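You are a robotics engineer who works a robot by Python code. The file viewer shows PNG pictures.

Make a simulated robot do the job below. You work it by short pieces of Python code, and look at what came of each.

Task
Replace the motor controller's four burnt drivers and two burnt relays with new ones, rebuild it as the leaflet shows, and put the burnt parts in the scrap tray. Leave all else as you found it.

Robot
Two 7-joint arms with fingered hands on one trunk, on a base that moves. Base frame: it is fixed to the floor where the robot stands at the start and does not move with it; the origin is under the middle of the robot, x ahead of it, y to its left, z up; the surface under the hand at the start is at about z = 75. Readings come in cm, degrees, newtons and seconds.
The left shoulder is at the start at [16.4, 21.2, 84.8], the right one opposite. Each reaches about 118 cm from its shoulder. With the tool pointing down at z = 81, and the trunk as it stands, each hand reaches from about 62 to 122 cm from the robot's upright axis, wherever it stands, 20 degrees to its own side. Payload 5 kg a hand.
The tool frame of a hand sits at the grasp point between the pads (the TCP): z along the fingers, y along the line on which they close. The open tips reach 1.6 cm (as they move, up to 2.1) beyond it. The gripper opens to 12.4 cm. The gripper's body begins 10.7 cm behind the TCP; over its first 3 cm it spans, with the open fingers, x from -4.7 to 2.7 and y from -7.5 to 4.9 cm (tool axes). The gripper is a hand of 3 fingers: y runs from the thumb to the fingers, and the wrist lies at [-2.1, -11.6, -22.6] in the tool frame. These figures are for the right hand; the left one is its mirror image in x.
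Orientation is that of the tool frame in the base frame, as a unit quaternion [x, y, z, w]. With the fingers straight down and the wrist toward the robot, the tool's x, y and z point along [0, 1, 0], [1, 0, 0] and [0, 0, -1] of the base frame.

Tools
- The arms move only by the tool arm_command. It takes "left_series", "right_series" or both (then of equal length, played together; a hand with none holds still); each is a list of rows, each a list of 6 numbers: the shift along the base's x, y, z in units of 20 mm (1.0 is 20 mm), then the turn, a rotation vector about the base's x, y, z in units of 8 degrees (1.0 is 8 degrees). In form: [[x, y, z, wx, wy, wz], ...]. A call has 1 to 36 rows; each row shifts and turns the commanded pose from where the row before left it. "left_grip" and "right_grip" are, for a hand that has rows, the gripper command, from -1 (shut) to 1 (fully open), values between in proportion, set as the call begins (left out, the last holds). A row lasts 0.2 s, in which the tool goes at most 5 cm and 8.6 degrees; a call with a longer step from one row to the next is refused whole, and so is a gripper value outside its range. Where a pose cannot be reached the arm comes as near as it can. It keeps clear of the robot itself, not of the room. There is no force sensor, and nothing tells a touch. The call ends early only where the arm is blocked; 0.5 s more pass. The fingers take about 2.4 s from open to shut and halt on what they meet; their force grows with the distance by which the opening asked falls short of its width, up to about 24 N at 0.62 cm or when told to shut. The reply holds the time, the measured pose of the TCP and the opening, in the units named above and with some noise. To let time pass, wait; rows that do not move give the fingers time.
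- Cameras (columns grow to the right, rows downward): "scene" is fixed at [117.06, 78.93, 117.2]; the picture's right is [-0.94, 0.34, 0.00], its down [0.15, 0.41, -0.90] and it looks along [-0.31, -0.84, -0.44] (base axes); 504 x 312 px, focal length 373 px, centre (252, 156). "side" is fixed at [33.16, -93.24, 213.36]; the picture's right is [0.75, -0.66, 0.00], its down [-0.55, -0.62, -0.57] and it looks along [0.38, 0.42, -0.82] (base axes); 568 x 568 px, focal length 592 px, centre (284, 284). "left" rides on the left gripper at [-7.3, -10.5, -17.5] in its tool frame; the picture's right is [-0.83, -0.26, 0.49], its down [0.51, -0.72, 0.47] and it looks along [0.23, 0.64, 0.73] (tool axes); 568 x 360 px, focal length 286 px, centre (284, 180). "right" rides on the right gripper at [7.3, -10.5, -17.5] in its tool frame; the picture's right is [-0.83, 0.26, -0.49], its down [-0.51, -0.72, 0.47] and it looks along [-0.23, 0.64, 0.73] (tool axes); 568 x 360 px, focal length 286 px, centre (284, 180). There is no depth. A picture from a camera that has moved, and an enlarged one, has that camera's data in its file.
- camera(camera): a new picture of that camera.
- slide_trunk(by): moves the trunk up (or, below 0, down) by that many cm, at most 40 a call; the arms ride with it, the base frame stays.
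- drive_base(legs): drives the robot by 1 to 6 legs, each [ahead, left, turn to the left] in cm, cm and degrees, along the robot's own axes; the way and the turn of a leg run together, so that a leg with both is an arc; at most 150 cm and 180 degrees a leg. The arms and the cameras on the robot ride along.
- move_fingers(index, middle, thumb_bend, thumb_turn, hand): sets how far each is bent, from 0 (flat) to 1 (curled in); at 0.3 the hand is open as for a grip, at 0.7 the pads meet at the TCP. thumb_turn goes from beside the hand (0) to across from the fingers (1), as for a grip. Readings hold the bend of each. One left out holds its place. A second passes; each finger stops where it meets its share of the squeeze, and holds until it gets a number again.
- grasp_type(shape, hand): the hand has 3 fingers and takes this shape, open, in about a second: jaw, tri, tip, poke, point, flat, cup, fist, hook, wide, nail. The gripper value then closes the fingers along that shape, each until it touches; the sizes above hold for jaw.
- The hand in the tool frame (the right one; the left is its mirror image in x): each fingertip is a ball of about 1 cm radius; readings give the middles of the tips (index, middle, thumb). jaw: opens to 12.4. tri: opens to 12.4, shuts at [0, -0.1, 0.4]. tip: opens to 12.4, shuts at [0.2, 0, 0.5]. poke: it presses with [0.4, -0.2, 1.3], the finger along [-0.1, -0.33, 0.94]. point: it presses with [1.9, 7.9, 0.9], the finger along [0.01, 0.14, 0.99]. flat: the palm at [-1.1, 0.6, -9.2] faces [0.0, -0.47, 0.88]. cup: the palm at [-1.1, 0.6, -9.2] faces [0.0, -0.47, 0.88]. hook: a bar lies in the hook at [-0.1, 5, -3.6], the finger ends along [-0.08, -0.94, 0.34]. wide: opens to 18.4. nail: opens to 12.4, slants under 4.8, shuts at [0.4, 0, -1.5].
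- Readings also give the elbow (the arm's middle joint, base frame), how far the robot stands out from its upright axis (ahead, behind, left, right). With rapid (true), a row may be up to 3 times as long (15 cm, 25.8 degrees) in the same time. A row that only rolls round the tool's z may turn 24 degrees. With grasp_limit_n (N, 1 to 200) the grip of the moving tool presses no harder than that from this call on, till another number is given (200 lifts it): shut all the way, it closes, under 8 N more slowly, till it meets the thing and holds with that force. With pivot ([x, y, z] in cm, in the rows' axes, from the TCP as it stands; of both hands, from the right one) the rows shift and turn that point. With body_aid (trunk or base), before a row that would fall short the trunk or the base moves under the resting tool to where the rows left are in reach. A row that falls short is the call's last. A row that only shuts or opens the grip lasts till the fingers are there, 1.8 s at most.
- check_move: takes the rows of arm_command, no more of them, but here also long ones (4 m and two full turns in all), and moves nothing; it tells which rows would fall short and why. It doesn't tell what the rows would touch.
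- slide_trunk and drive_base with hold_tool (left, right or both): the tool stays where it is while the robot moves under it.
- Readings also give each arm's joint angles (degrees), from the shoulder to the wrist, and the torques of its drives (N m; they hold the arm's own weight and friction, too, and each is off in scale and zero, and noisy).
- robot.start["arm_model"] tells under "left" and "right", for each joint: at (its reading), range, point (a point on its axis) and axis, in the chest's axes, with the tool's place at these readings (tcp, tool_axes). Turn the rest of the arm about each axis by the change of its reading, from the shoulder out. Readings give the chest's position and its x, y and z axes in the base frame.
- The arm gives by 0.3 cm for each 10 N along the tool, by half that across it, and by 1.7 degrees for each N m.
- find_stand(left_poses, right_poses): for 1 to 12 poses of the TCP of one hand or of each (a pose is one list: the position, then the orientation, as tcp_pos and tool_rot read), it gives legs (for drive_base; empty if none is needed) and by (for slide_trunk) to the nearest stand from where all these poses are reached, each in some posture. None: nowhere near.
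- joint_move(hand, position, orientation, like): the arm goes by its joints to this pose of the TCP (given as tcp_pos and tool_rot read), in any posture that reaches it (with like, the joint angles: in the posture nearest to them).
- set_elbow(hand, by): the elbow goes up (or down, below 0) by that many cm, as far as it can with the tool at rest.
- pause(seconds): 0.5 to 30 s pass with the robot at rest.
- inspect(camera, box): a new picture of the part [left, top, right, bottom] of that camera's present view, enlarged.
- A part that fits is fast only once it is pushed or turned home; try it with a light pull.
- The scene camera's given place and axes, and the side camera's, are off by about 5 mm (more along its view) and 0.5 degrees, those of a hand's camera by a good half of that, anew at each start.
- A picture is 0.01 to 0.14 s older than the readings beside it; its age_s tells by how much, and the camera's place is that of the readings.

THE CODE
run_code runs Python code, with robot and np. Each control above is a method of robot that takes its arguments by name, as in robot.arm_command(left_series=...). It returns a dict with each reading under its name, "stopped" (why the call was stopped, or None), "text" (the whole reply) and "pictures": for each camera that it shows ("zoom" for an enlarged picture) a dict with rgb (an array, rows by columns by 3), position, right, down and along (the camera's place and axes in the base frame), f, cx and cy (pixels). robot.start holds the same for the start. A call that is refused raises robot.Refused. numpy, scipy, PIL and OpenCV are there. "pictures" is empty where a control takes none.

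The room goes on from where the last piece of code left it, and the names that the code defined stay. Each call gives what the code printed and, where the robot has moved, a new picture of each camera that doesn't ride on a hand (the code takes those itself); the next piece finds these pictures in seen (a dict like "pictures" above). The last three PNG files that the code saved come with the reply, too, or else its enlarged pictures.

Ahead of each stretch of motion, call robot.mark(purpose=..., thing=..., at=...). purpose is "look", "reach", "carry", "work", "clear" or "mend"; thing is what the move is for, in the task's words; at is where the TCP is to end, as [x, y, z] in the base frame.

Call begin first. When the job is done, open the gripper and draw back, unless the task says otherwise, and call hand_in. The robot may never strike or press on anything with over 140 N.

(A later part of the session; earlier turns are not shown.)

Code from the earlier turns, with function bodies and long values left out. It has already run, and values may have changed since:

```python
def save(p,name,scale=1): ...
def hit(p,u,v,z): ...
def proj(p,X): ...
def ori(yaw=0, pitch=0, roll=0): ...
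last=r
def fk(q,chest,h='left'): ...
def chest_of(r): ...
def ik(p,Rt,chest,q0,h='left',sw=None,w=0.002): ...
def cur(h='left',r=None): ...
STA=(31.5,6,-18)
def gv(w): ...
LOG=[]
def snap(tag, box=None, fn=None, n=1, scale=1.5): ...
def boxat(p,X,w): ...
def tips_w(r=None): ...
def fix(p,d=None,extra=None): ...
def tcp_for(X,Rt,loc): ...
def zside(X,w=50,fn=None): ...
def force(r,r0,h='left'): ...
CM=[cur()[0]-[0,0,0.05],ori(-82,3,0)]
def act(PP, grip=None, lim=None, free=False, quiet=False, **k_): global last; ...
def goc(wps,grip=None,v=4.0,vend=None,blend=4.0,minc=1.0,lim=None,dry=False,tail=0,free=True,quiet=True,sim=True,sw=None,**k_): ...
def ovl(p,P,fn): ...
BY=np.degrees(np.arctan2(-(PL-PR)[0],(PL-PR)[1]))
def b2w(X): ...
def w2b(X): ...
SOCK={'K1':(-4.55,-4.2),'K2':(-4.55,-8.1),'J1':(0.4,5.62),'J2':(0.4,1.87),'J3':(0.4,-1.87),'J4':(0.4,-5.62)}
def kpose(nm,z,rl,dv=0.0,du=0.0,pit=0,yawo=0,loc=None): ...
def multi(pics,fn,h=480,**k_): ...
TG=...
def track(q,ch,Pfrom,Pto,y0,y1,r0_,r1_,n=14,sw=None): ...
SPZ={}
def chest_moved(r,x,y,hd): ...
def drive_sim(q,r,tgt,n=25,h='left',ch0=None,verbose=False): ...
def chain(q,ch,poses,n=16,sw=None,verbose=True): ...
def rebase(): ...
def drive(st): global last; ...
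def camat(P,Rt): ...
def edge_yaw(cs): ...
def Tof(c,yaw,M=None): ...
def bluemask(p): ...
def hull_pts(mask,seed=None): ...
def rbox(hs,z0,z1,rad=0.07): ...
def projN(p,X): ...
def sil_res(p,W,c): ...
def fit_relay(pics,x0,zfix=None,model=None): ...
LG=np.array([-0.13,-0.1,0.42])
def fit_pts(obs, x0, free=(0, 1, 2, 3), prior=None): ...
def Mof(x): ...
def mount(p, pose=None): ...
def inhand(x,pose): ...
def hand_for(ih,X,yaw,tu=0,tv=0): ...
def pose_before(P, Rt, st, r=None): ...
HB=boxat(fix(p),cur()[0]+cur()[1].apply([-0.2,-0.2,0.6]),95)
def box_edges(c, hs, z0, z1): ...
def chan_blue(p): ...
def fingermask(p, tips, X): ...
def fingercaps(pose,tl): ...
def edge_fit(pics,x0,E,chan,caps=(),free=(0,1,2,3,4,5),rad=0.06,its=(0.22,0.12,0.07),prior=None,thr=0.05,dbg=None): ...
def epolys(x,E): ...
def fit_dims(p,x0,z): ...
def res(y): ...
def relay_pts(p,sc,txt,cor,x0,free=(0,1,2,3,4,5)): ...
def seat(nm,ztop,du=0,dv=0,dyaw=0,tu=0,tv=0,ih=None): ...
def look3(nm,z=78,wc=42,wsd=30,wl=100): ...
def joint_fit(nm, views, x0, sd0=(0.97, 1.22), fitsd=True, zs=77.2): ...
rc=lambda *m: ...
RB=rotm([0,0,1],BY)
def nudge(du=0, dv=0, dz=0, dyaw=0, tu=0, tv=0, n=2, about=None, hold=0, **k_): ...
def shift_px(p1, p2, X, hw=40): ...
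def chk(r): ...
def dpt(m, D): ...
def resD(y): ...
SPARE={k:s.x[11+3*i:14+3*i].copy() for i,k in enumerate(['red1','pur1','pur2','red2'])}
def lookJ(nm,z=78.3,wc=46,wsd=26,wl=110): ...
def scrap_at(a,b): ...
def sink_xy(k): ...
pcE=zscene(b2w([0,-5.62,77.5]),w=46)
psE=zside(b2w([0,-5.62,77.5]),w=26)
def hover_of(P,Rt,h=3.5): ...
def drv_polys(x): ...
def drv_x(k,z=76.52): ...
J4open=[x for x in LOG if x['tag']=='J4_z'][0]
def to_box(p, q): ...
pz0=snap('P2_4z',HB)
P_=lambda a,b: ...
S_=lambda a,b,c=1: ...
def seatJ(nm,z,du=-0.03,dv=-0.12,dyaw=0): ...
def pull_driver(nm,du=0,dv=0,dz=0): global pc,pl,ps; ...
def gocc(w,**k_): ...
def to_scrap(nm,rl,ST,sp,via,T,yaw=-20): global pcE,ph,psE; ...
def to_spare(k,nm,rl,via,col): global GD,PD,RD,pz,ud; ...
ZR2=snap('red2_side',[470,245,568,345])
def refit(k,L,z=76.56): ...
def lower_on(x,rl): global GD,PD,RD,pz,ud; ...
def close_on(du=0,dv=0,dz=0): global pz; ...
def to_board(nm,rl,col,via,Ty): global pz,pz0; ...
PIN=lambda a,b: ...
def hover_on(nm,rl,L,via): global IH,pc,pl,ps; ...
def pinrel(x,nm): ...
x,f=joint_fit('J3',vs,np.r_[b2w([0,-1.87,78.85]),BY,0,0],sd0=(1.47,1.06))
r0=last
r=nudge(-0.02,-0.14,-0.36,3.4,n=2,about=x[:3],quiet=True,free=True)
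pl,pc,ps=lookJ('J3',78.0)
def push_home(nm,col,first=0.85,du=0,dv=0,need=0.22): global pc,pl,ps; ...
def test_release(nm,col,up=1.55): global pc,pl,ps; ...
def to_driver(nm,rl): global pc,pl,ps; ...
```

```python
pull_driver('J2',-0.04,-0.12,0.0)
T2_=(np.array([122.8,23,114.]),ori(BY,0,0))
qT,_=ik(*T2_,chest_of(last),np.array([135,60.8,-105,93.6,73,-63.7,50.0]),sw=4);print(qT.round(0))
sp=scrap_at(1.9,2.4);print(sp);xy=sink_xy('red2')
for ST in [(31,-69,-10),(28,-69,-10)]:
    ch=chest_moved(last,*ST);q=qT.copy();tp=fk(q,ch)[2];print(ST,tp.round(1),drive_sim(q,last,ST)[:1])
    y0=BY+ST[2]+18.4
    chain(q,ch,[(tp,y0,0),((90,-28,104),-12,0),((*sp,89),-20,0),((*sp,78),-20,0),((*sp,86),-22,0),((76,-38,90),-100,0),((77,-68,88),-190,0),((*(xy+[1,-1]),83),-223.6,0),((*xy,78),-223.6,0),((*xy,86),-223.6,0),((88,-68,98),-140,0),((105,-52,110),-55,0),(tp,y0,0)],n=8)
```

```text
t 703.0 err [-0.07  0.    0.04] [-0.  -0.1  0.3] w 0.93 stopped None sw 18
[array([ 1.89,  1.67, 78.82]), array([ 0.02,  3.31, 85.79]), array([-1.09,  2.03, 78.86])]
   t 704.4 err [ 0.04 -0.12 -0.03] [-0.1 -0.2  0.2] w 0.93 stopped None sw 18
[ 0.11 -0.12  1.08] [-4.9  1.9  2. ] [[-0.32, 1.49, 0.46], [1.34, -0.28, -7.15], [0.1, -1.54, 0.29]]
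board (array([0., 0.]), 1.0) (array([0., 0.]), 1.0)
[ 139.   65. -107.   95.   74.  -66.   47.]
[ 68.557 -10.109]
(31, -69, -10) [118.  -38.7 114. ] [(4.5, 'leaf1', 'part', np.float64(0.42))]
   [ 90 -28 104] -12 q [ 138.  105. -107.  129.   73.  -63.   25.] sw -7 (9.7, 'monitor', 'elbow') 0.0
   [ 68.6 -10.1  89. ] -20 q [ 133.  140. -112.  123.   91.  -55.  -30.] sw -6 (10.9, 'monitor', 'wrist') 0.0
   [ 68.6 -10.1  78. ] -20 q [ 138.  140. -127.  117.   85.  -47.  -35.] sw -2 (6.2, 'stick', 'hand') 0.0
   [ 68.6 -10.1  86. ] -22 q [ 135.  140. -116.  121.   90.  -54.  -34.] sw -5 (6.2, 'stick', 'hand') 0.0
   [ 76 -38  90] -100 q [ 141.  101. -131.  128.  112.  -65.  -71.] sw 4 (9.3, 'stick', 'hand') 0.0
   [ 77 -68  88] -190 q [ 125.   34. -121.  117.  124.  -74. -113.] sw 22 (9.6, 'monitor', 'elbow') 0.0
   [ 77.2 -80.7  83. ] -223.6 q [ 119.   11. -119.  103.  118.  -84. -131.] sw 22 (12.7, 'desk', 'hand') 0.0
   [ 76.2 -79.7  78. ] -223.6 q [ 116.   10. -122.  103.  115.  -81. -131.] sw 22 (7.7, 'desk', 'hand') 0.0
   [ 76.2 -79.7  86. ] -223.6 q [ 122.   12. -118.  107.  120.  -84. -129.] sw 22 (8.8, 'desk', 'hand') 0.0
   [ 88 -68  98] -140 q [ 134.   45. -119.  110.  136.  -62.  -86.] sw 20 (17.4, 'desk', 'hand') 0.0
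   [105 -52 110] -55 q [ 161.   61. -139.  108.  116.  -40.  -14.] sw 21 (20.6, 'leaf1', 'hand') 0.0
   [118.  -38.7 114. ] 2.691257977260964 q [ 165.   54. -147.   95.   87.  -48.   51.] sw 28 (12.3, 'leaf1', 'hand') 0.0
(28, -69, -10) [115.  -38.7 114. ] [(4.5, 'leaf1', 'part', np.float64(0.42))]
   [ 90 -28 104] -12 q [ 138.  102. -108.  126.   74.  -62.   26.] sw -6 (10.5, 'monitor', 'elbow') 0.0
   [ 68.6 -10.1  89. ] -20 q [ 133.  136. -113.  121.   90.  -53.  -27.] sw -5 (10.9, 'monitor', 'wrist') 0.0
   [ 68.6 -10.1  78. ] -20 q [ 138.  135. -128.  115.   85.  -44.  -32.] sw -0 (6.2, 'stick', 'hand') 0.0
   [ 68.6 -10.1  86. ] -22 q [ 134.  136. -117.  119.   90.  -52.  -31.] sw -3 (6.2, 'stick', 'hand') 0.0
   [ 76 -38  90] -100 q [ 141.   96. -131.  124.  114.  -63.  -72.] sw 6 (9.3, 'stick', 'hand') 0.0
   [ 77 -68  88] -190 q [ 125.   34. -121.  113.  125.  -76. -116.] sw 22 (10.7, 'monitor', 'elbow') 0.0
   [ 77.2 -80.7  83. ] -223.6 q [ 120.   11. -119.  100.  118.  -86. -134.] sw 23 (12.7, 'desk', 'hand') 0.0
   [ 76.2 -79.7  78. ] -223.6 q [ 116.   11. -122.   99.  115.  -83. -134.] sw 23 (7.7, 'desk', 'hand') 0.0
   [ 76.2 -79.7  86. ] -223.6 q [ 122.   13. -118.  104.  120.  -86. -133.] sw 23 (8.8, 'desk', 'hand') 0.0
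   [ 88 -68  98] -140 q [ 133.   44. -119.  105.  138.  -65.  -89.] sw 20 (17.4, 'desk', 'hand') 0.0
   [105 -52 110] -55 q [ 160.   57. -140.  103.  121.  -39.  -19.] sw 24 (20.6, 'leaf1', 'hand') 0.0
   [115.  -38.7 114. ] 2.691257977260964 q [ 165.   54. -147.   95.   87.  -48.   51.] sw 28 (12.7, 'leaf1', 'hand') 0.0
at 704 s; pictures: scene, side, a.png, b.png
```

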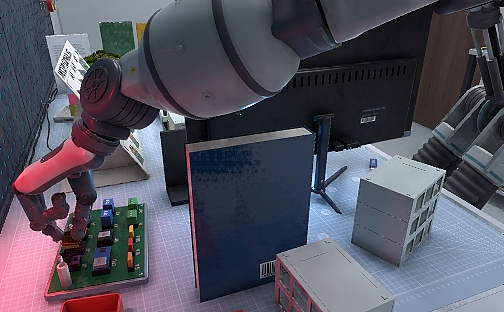

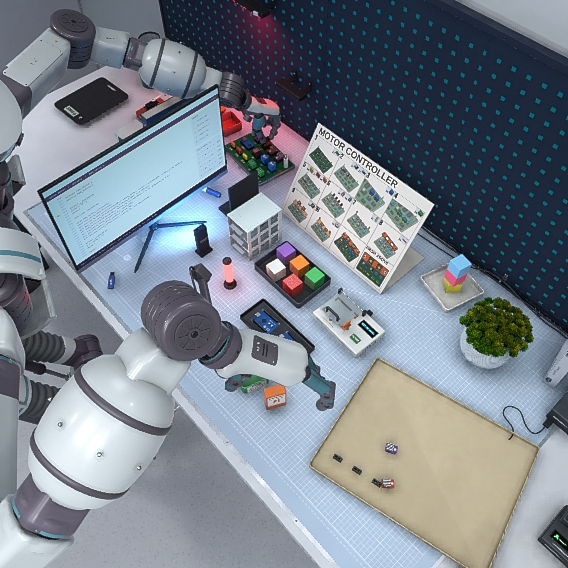

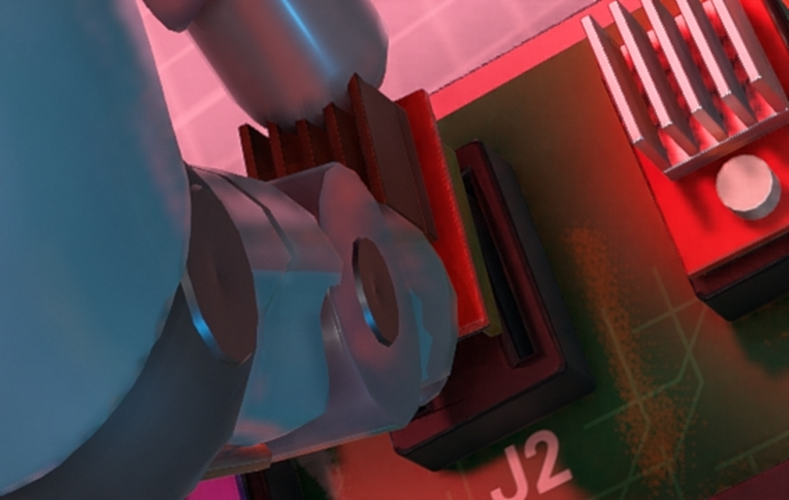

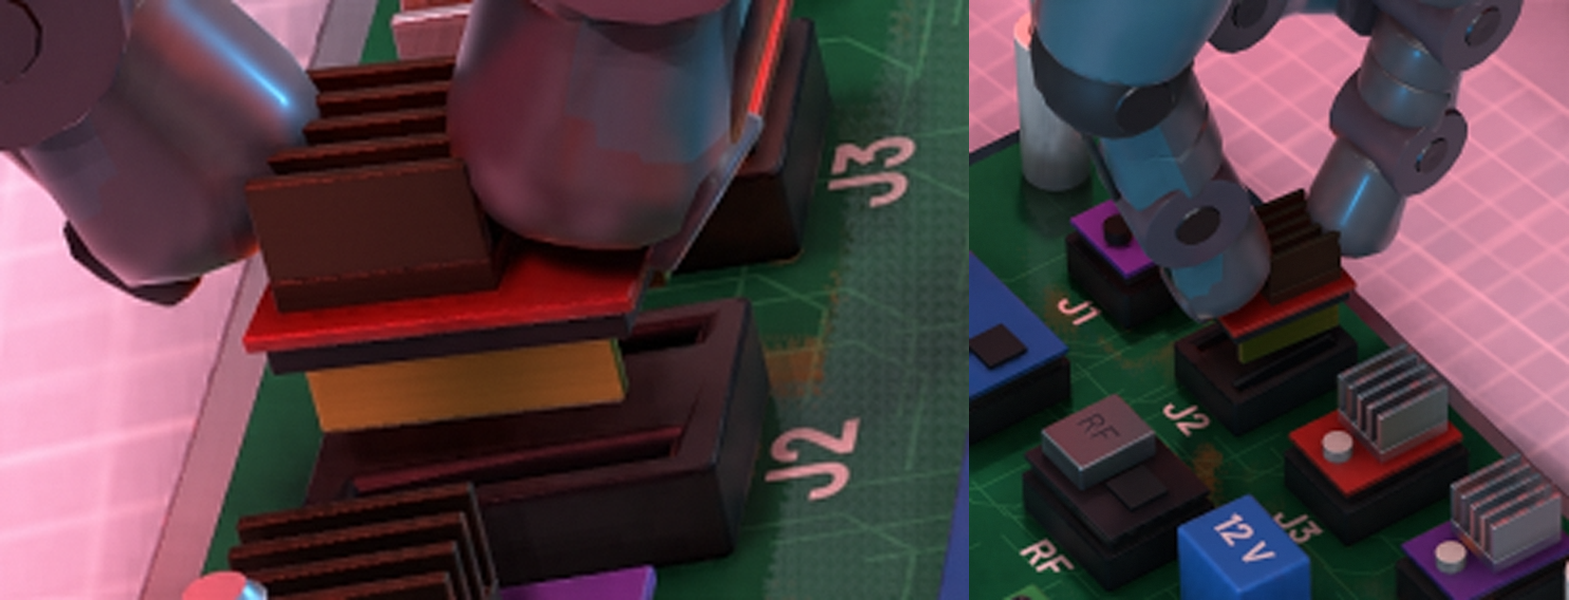

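```python
sp=scrap_at(1.85,2.1)
r=to_scrap('J2',0,(29,-69,-10),sp,[(125.7,23.3,88.5),(124.2,23.2,100)],T2_)
p=snap('drop5');p=snap('drop5z',boxat(fix(p),cur()[0],240));save(p,'a.png',1.5);multi([pcE,psE],'b.png',h=600)
# the stand beside the last red driver, in the driver's frame
x2=drv_x('red2');q=fix(SPZ['red2']);M=Mof(x2)
for z in (76.1,76.4):print(z,[(M.T@(hit(q,u-1136,v-568,z)-[*SPARE['red2'][:2],0])).round(2) for u,v in ((1215,826),(1327,896),(1302,956),(1181,885))])
q=fix(mount(ZR2));sc=700/360
xr2,e=fit_pts([(mount(ZR2),sc,[(P_(-1,-1),(804,99)),(P_(-1,1),(1097,210)),(P_(1,1),(987,513)),(P_(1,-1),(692,378)),(S_(1,-1),(755,347)),(S_(-1,-1),(821,177)),(S_(-1,1),(1053,267)),(S_(1,1),(990,449))])],drv_x('red2',76.56),free=(0,1,3));print(xr2,e)
for z in (76.1,76.4):print(z,[(Mof(xr2).T@(hit(q,u/sc,v/sc,z)-[*xr2[:2],0])).round(2) for u,v in ((582,548),(815,430),(914,542),(665,668))])
```

```text
plan 12 rows; min clearance ((1.6, 'lamp1', 'hand'), 2, 0.0) ik err 0.0 q end [ 134.   65. -101.   95.   72.  -68.   46.]
t 707.3 stopped None | tcp [122.78  23.05 114.13] yaw -6.0 z [-0.001  0.001 -1.   ] | w 1.07 q [134.6, 65.2, -102.0, 95.3, 72.5, -67.5, 46.1] sw 2 [(9.6, 'lamp2', 'hand'), (9.6, 'monitor', 'upper')]
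   tips [[-0.33, 1.61, 0.47], [1.34, -0.28, -7.15], [0.06, -1.49, 0.26]] tq [31.2, -10.21, 18.01, -1.19, -0.67, 0.77, 0.11] base [32.33, 5.72, -18.4] chest [36.65, 4.33, 126.59]
   t 707.3 err [-0.02  0.05  0.13] [ 0.1  0.1 -0.3] w 1.07 stopped None sw 2
sim [(4.5, 'leaf1', 'part', np.float64(0.42))]
t 714.2 stopped None | tcp [116.2  -38.69 114.04] yaw 2.4 z [-0.001  0.001 -1.   ] | w 1.04 q [134.6, 65.2, -102.0, 95.3, 72.5, -67.5, 46.1] sw 2 [(12.8, 'leaf1', 'hand'), (18.5, 'wall', 'hand')]
   tips [[-0.29, 1.49, 0.5], [1.34, -0.28, -7.15], [-0.12, -1.46, 0.44]] tq [31.17, -9.63, 18.91, -0.91, -0.59, 0.69, 0.04] base [28.45, -68.98, -10.0] chest [33.75, -69.74, 126.64]
plan 22 rows; min clearance ((6.4, 'stick', 'hand'), 21, 0.0) ik err 0.0 q end [ 133.  135. -127.  116.   88.  -40.  -33.]
t 719.0 stopped None | tcp [ 68.21 -10.09  78.04] yaw -20.1 z [-0.003  0.    -1.   ] | w 1.04 q [128.6, 132.6, -126.9, 115.8, 89.6, -36.8, -33.1] sw 9 [(6.6, 'stick', 'hand'), (7.7, 'desk', 'hand')]
   tips [[-0.29, 1.49, 0.5], [1.34, -0.28, -7.15], [-0.07, -1.56, 0.42]] tq [-10.53, -7.74, 14.17, 5.57, 0.47, 0.67, 0.18] base [28.45, -69.0, -10.0] chest [33.64, -69.69, 126.61]
   t 719.0 err [-0.05 -0.05  0.09] [ 0.   0.2 -0.1] w 1.04 stopped None sw 9
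76.1 [array([ 3.11, -1.3 , 76.1 ]), array([ 1.36, -0.24, 76.1 ]), array([ 1.82,  0.73, 76.1 ]), array([ 3.71, -0.33, 76.1 ])]
76.4 [array([ 3.15, -1.21, 76.4 ]), array([ 1.4 , -0.15, 76.4 ]), array([ 1.86,  0.81, 76.4 ]), array([ 3.75, -0.24, 76.4 ])]
[  76.406  -80.231   76.56  -223.702    0.       0.   ] [-2. -1.  2. -2.  2.  2. -1.  0.  4. -1.  3.  2. -2.  1. -4. -2.]
76.1 [array([ 3.08, -1.23, 76.1 ]), array([ 1.25, -0.11, 76.1 ]), array([ 1.76,  0.69, 76.1 ]), array([ 3.67, -0.45, 76.1 ])]
76.4 [array([ 3.13, -1.24, 76.4 ]), array([ 1.31, -0.13, 76.4 ]), array([ 1.82,  0.66, 76.4 ]), array([ 3.7 , -0.47, 76.4 ])]
at 719 s; pictures: scene, side, a.png, b.png
```

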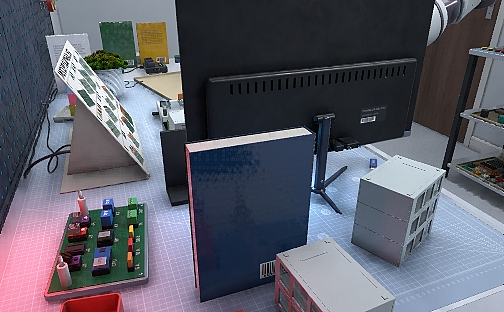

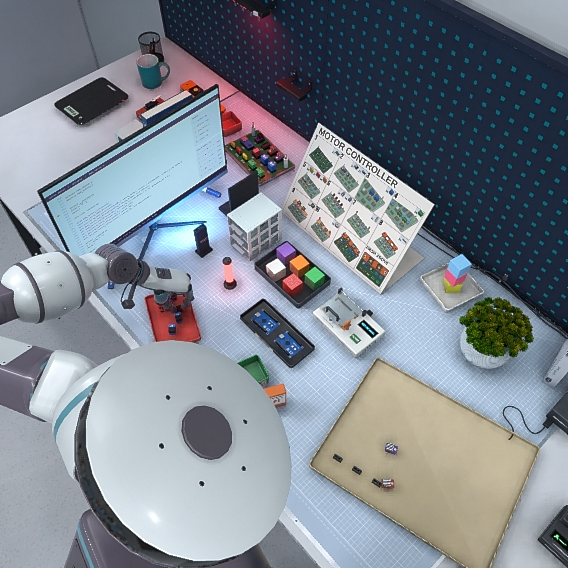

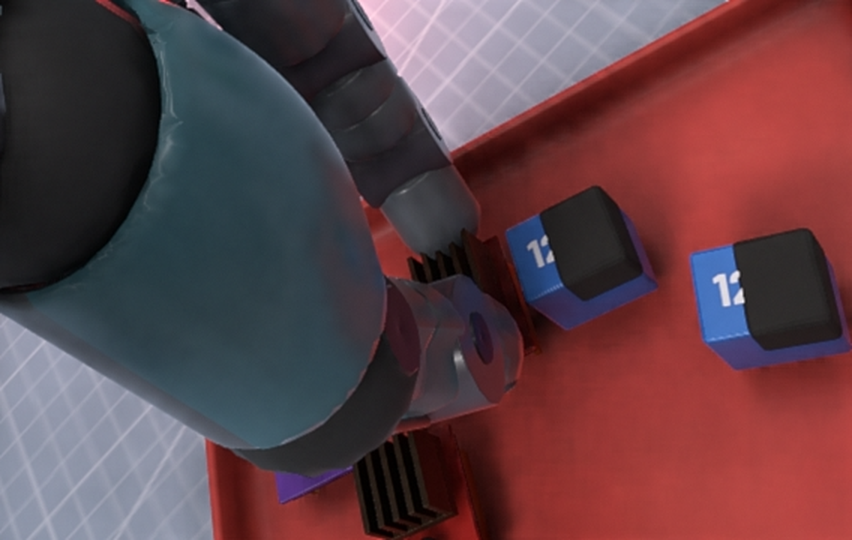

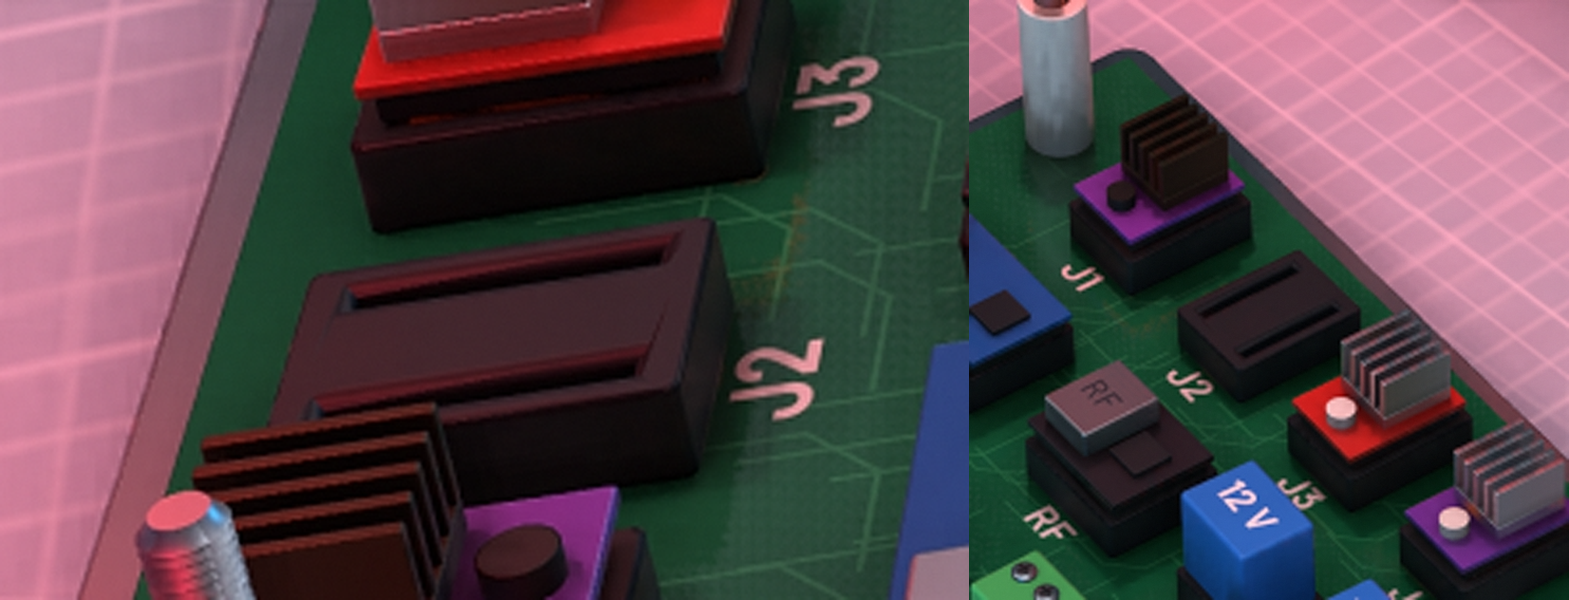

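```python
SPARE['red2']=np.array([76.43-0.2,-80.13+0.05,-223.65])
to_spare('red2','J2',0,[((76,-38,90),-100),((78,-68,88),-192)],'red')
p=LOG[-2];ZS2=snap('stand2',boxat(fix(p),np.array([73.4,-73.0,76]),70));multi([ZS2],'b.png',h=600)
```

```text
t 720.5 err [-0.01 -0.01 -0.16] [-0.1 -0.4 -0.2] w 2.56 stopped None sw 9
moved? (array([0., 0.]), 0.99)
plan 31 rows; min clearance ((6.5, 'stick', 'hand'), 1, 0.0) ik err 0.0 q end [ 116.   12. -117.   99.  115.  -87. -133.]
t 727.2 stopped None | tcp [ 77.96 -80.51  81.69] yaw 136.3 z [-0.004  0.    -1.   ] | w 2.52 q [114.3, 12.9, -115.1, 99.4, 113.5, -89.1, -132.5] sw 17 [(11.5, 'desk', 'hand'), (18.8, 'plant', 'cam')]
   tips [[-0.23, 2.16, 0.51], [1.34, -0.45, -5.72], [-0.08, -2.38, 0.4]] tq [38.0, 0.15, 14.66, 2.16, 0.85, -1.1, 0.21] base [28.45, -69.0, -10.0] chest [33.67, -69.76, 126.67]
   t 727.2 err [-0.01 -0.11  0.07] [ 0.   0.3 -0. ] w 2.52 stopped None sw 17
at 727 s; pictures: scene, side, l.png, a.png, b.png
```

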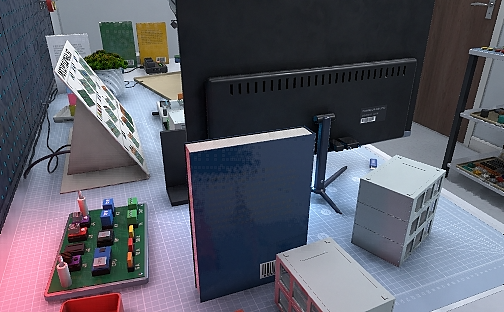

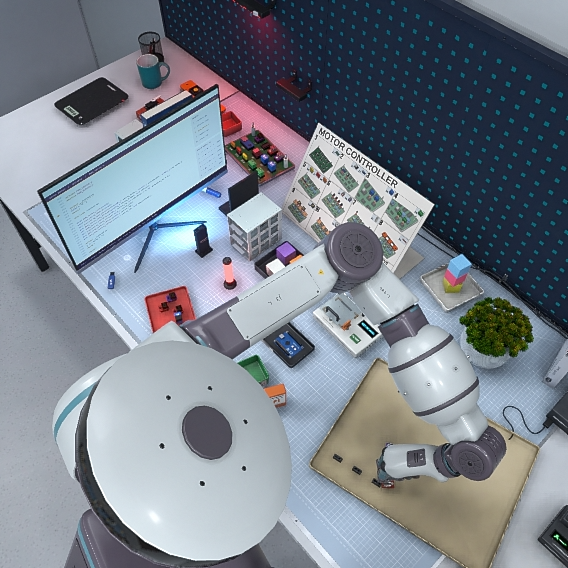

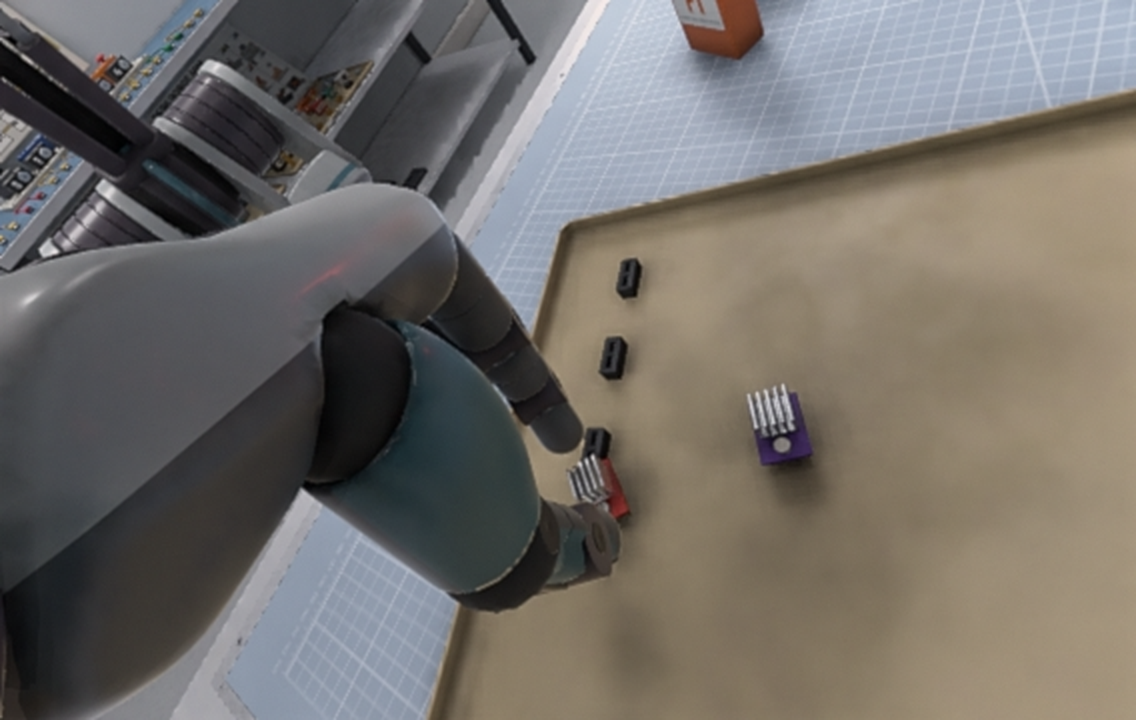

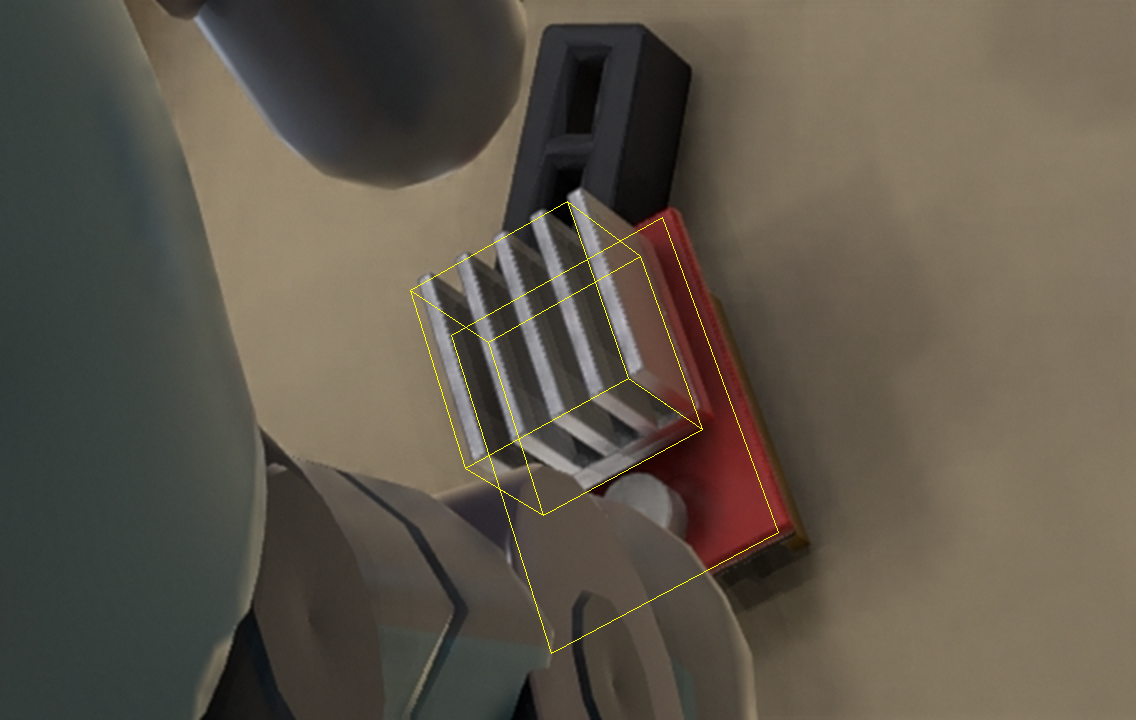

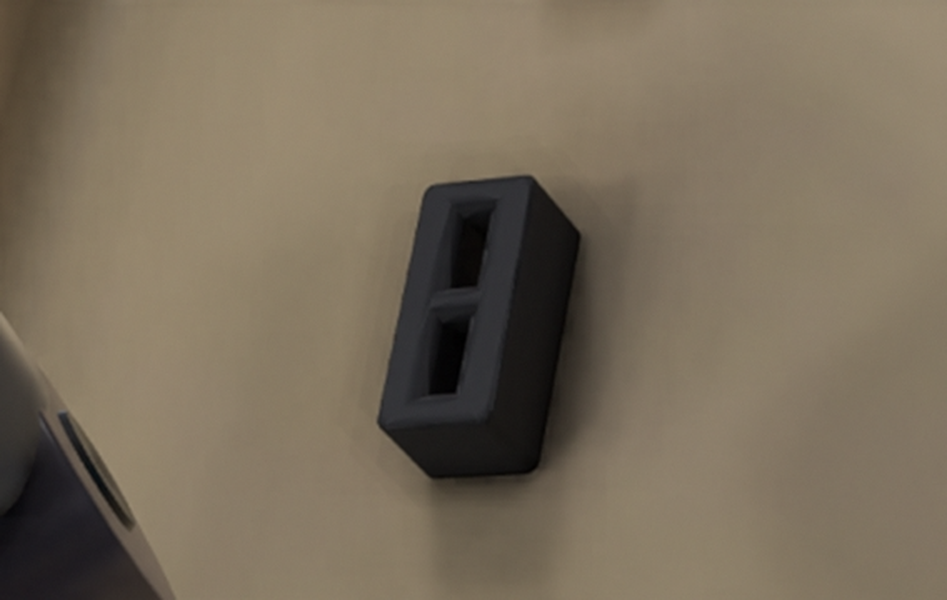

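```python
q=fix(mount(ZS2));sc=600/360
def hgt(top,bot,zb=75.52):
    B=hit(q,bot[0]/sc,bot[1]/sc,zb);f=lambda z:np.linalg.norm(proj(q,[B[0],B[1],z])*sc-top)
    zz=np.arange(75.5,77,0.01);i=np.argmin([f(z) for z in zz]);return round(zz[i],2),round(f(zz[i]),1)
print(hgt((532,174),(583,236)),hgt((376,422),(430,479)),hgt((490,421),(539,473)))
x=refit('red2',[(S_(1,1),(419,280)),(S_(1,-1),(582,187)),(S_(-1,-1),(643,366)),(S_(-1,1),(474,461)),(P_(1,-1),(675,207)),(P_(-1,-1),(791,520))])
p=LOG[-3];ZP1=snap('pur1_side',boxat(fix(p),np.array([*SPARE['pur1'][:2],77]),70));multi([ZP1],'a.png',h=720)
```

```text
(np.float64(76.48), np.float64(1.3)) (np.float64(76.47), np.float64(2.2)) (np.float64(76.39), np.float64(0.5))
[  76.51  -80.03   76.56 -223.63    0.      0.  ] [ 2. -0. -2.  3. -1.  0.  2. -3. -1. -0.  0.  1.]
at 727 s; pictures: a.png
```

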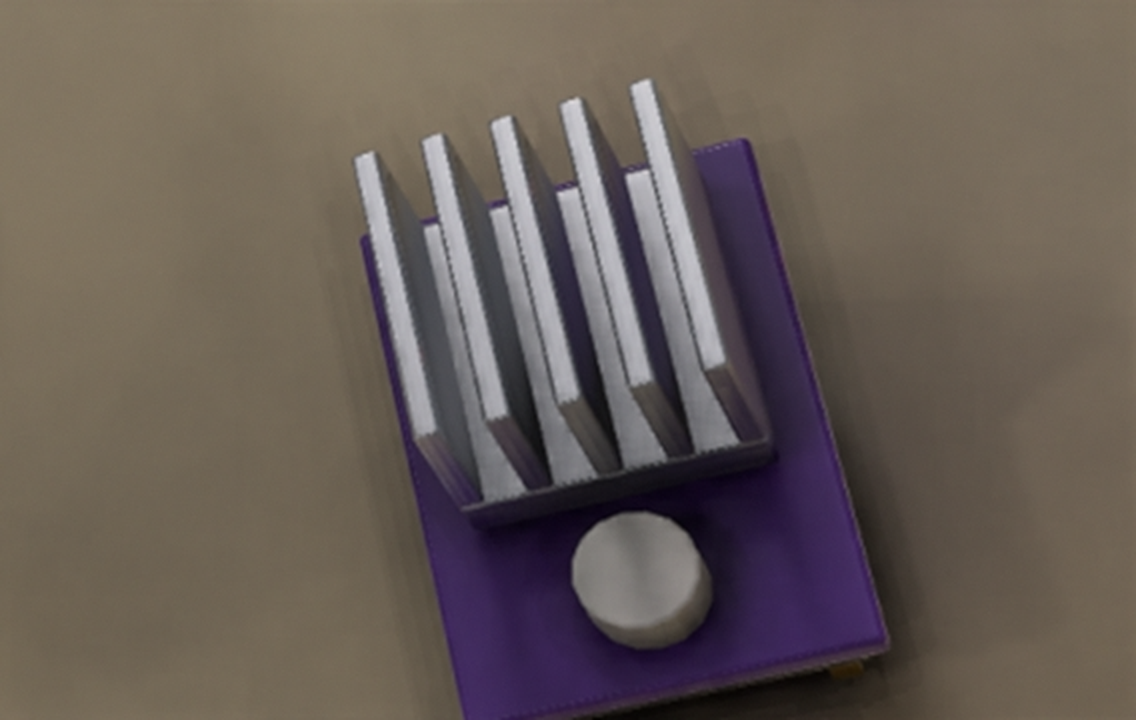

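```python
xp1,e=fit_pts([(mount(ZP1),2,[(S_(1,1),(353,156)),(S_(1,-1),(651,78)),(S_(-1,-1),(725,362)),(S_(-1,1),(416,435)),(P_(1,-1),(746,138)),(P_(-1,-1),(889,638)),(P_(1,1),(360,238))])],drv_x('pur1',76.58),free=(0,1,3));print(xp1,e,drv_x('pur1'))
RD=ori(x[3],2.5,0);ud=ori(x[3]).apply([0,1,0]);GD=x[:3]+Mof(x)@[0.36,0,0];GD[2]=77.82;PD=tcp_for(GD,RD,LG)
r=chk(goc([(PD+[0,0,1.9],RD),(PD,RD)],v=2.0,vend=0.35,blend=1.2,grip=gv(2.2)))
pz=snap('low',HB);multi([pz,to_box(J4open,pz)],'a.png',h=560);print(tips_w().round(2))
ps=zside(GD,w=40);multi([ps,SPZ['red2']],'b.png',h=600)
```

```text
[  83.126  -74.959   76.58  -240.033    0.       0.   ] [ 2.  1. -2.  1. -1. -1.  2. -0.  1. -1. -1.  0. -0. -0.] [  83.045  -74.926   76.52  -240.118    0.       0.   ]
plan 4 rows; min clearance ((8.1, 'desk', 'hand'), 4, 0.0) ik err 0.0 q end [ 111.   12. -117.   98.  113.  -88. -132.]
   t 728.5 err [-0.09 -0.08 -0.15] [-0.1 -0.4 -0.2] w 2.26 stopped None sw 17
[[ 74.66 -78.26  77.64]
 [ 75.55 -81.34  83.78]
 [ 77.66 -81.36  77.68]]
at 729 s; pictures: scene, side, a.png, b.png
```

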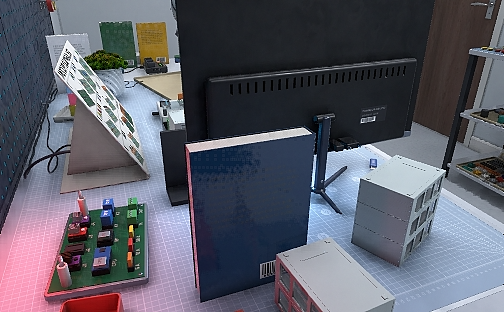

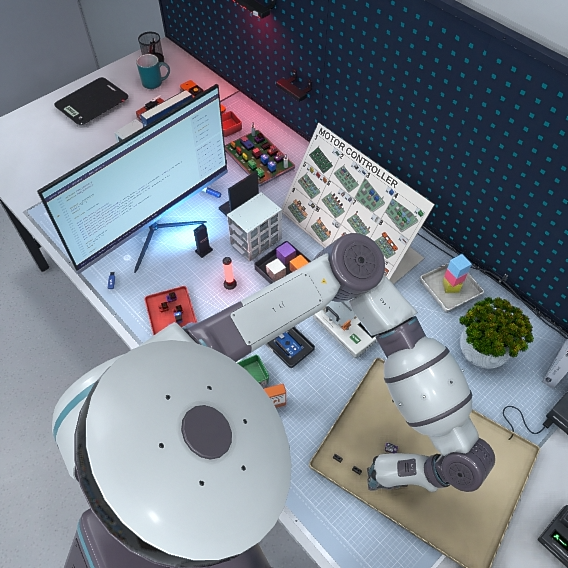

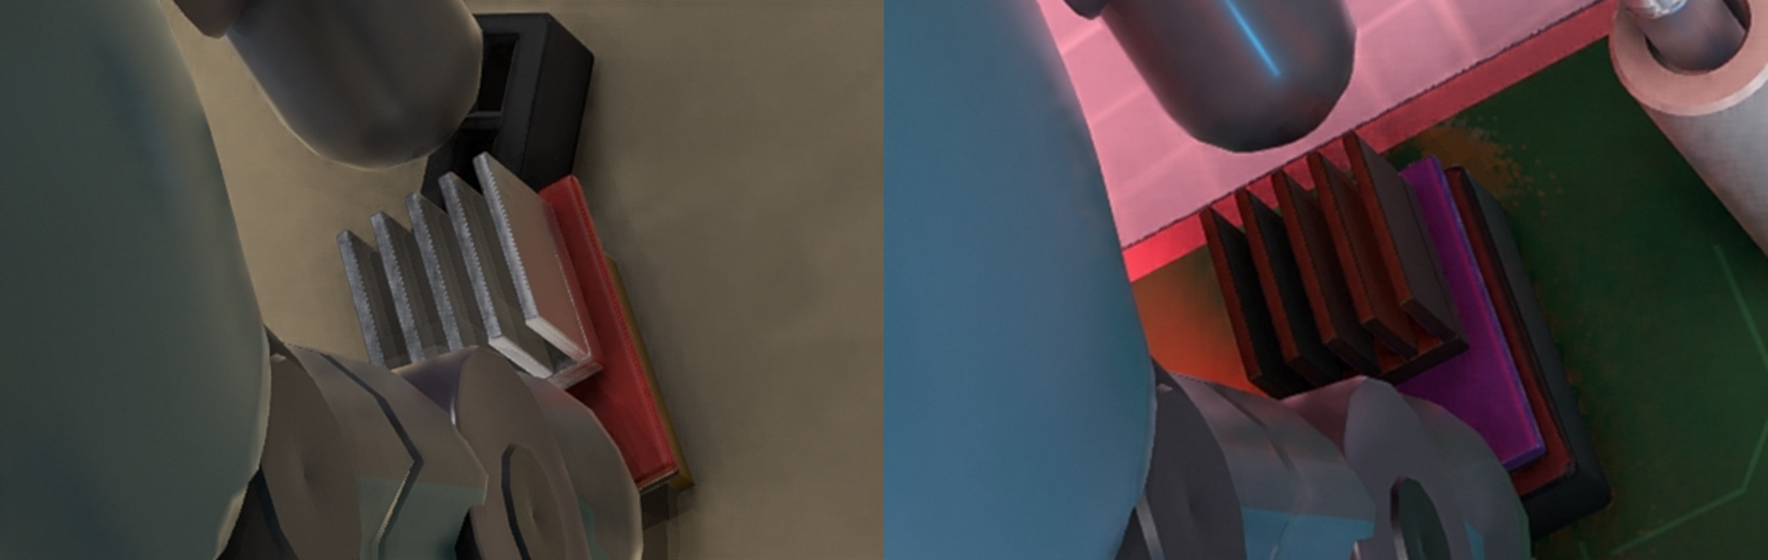

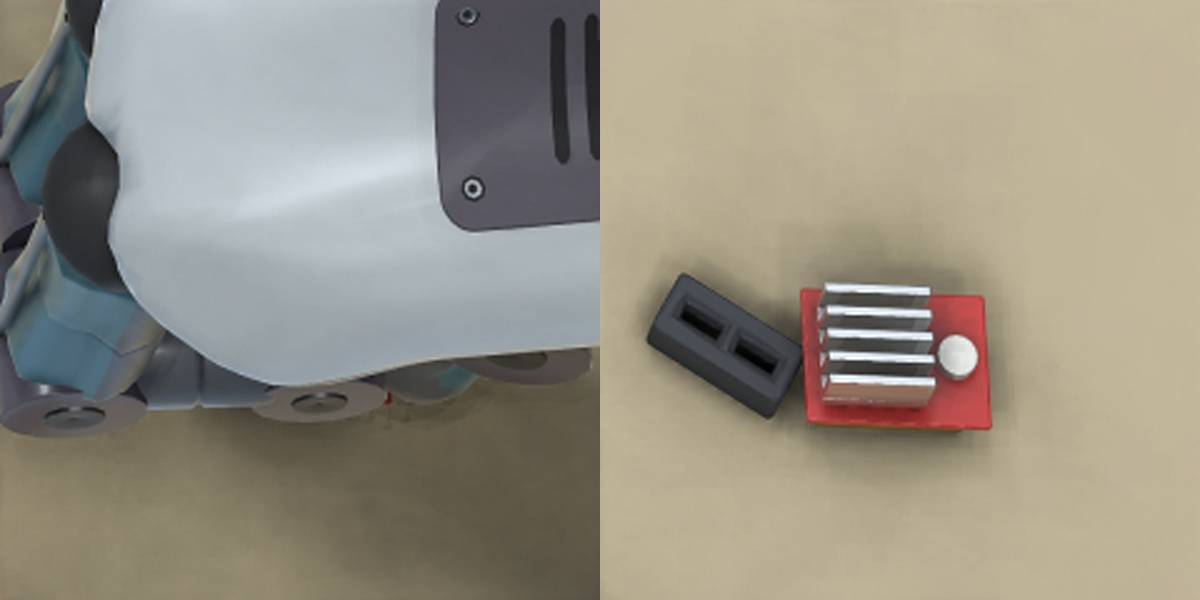

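```python
pzc=close_on(-0.05,-0.15,0.06);multi([pzc,pz0],'a.png',h=560);print(tips_w().round(2))
```

```text
t 730.2 stopped None | tcp [ 76.2  -79.84  78.36] yaw 136.3 z [-0.024  0.027 -0.999] | w 1.29 q [111.8, 11.8, -117.4, 98.6, 112.9, -87.8, -132.3] sw 17 [(8.0, 'desk', 'hand'), (18.8, 'plant', 'cam')]
   tips [[-0.31, 1.45, 0.44], [1.28, -0.55, -6.73], [0.03, -1.67, 0.3]] tq [37.76, -0.09, 14.04, 3.04, 0.84, -1.15, 0.26] base [28.45, -69.0, -10.0] chest [33.69, -69.79, 126.61]
   t 730.2 err [-0.01 -0.07  0.11] [-0.2 -0.3  0. ] w 1.29 stopped None sw 17
[[ 75.36 -78.6   77.97]
 [ 75.88 -81.32  85.06]
 [ 77.38 -81.01  78.  ]]
at 730 s; pictures: scene, side, a.png
```

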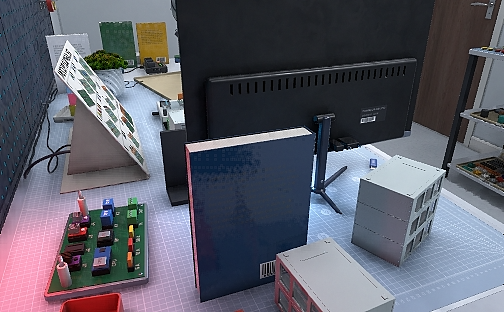

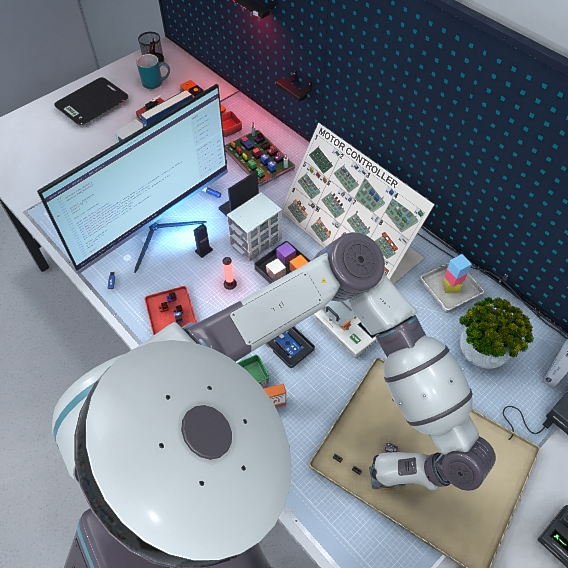

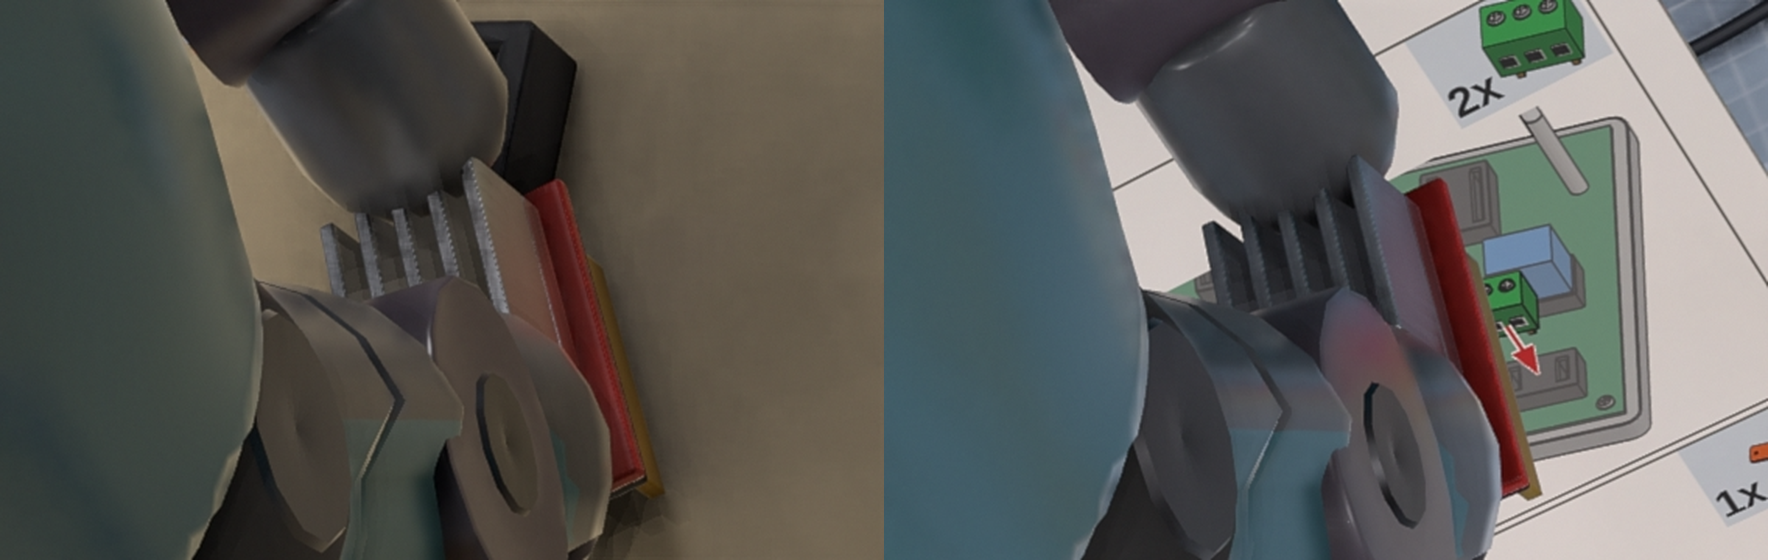

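```python
robot.mark(purpose='carry',thing='new red driver to socket J2',at=list(map(float,kpose('J2',78.8,0,loc=LG)[0].round(1))))
TP=pose_before([123.3,23,114],ori(BY,2.5,0),STA)
w=[(CM[0]+[0,0,7],CM[1]),(np.array([87,-69,97.]),ori(-150,2.5,0)),(np.array([104,-53,109.]),ori(-65,2.5,0)),TP]
r=gocc(w,blend=8,lim=9,grip=gv(0.3))
pz0=snap('up',HB);multi([pzc,pz0],'b.png',h=500)
print(drive_sim(np.array(r['left_joint angles']),r,STA)[0])
ps=zside(TG['red2'][0],w=40);multi([ps,SPZ['red2']],'a.png',h=500)
```

```text
plan 33 rows; min clearance ((9.5, 'desk', 'hand'), 1, 0.0) ik err 0.0 q end [ 158.   59. -135.   96.   79.  -53.   52.]
t 737.3 stopped None | tcp [116.94 -39.33 113.86] yaw 2.4 z [ 0.048  0.001 -0.999] | w 1.21 q [144.8, 63.4, -116.8, 96.1, 73.2, -60.3, 50.1] sw 9 [(12.8, 'leaf1', 'hand'), (18.2, 'wall', 'hand')]
   tips [[-0.31, 1.45, 0.44], [1.31, -0.26, -7.1], [0.03, -1.67, 0.3]] tq [32.04, -14.55, 18.79, -2.14, -0.68, 0.71, 0.23] base [28.44, -68.99, -10.0] chest [33.67, -69.79, 126.77]
   t 737.3 err [-0.05  0.06 -0.14] [-0.  -0.3  0.1] w 1.21 stopped None sw 9
(4.5, 'leaf1', 'part', np.float64(0.33))
at 737 s; pictures: scene, side, b.png, a.png
```

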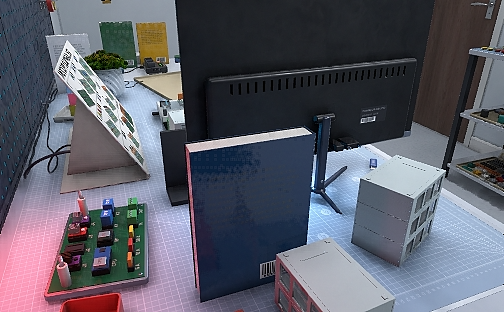

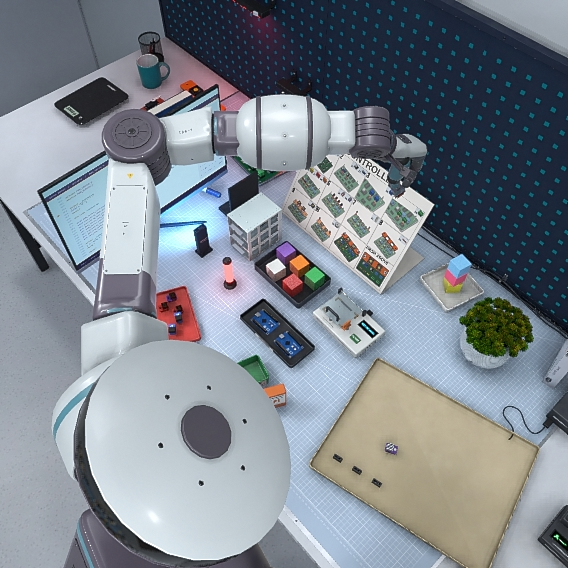

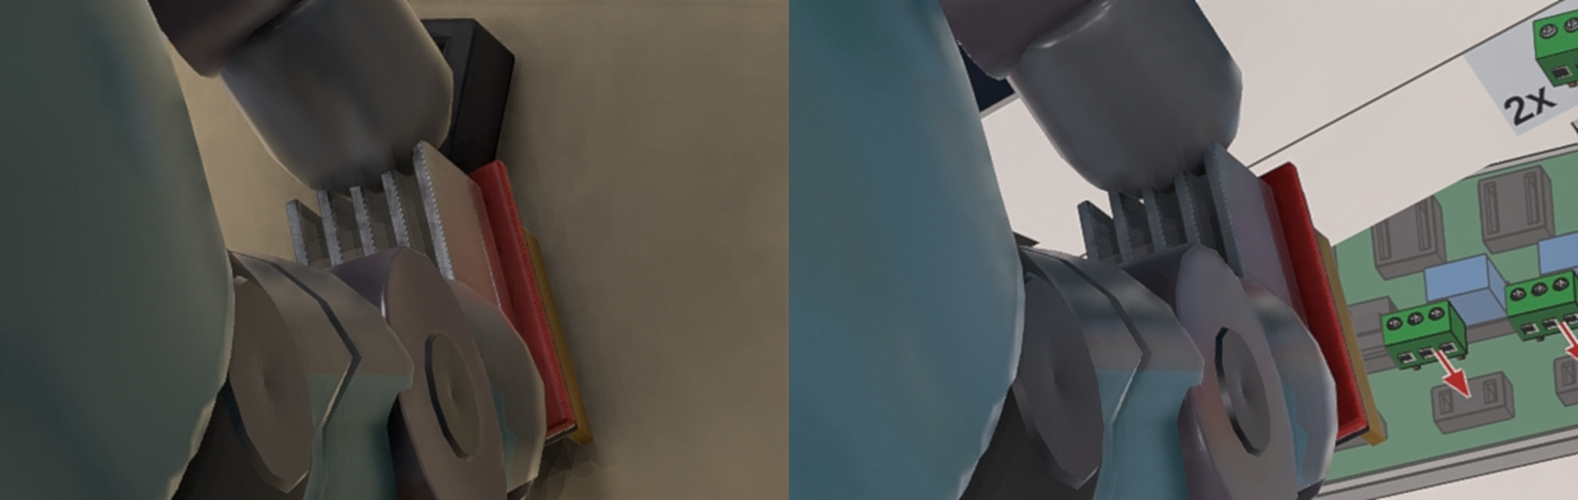

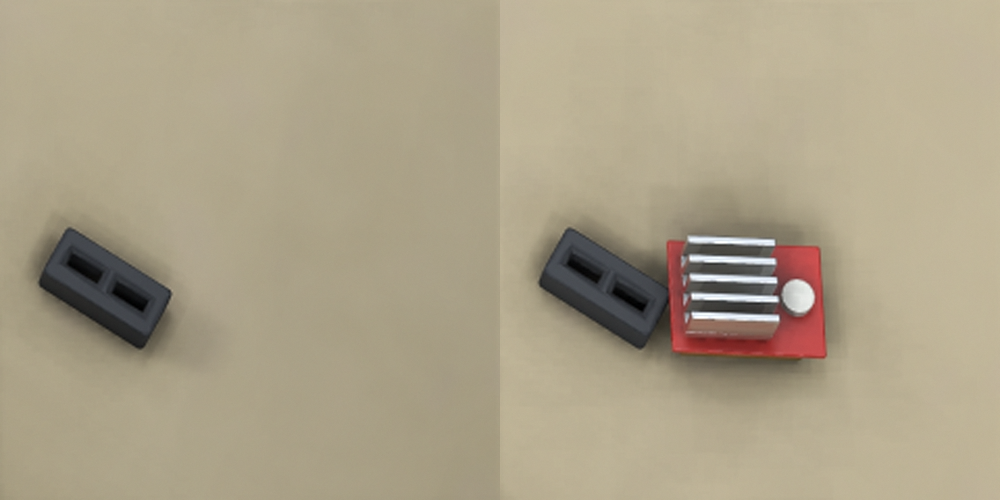

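```python
r=chk(drive((31.6,6.2,-18)))
pz=snap('back',HB);multi([pz],'a.png',h=720)
```

```text
sim [(4.5, 'leaf1', 'part', np.float64(0.33))]
t 744.2 stopped None | tcp [123.14  23.72 113.93] yaw -5.5 z [ 0.047 -0.004 -0.999] | w 1.24 q [144.9, 63.4, -116.8, 96.1, 73.2, -60.2, 50.0] sw 9 [(9.1, 'lamp2', 'hand'), (10.1, 'monitor', 'upper')]
   tips [[-0.31, 1.45, 0.44], [1.31, -0.26, -7.1], [-0.03, -1.62, 0.35]] tq [32.44, -15.46, 17.63, -1.92, -0.7, 0.83, 0.14] base [31.98, 6.45, -17.8] chest [36.63, 4.7, 126.73]
at 744 s; pictures: scene, side, a.png
```

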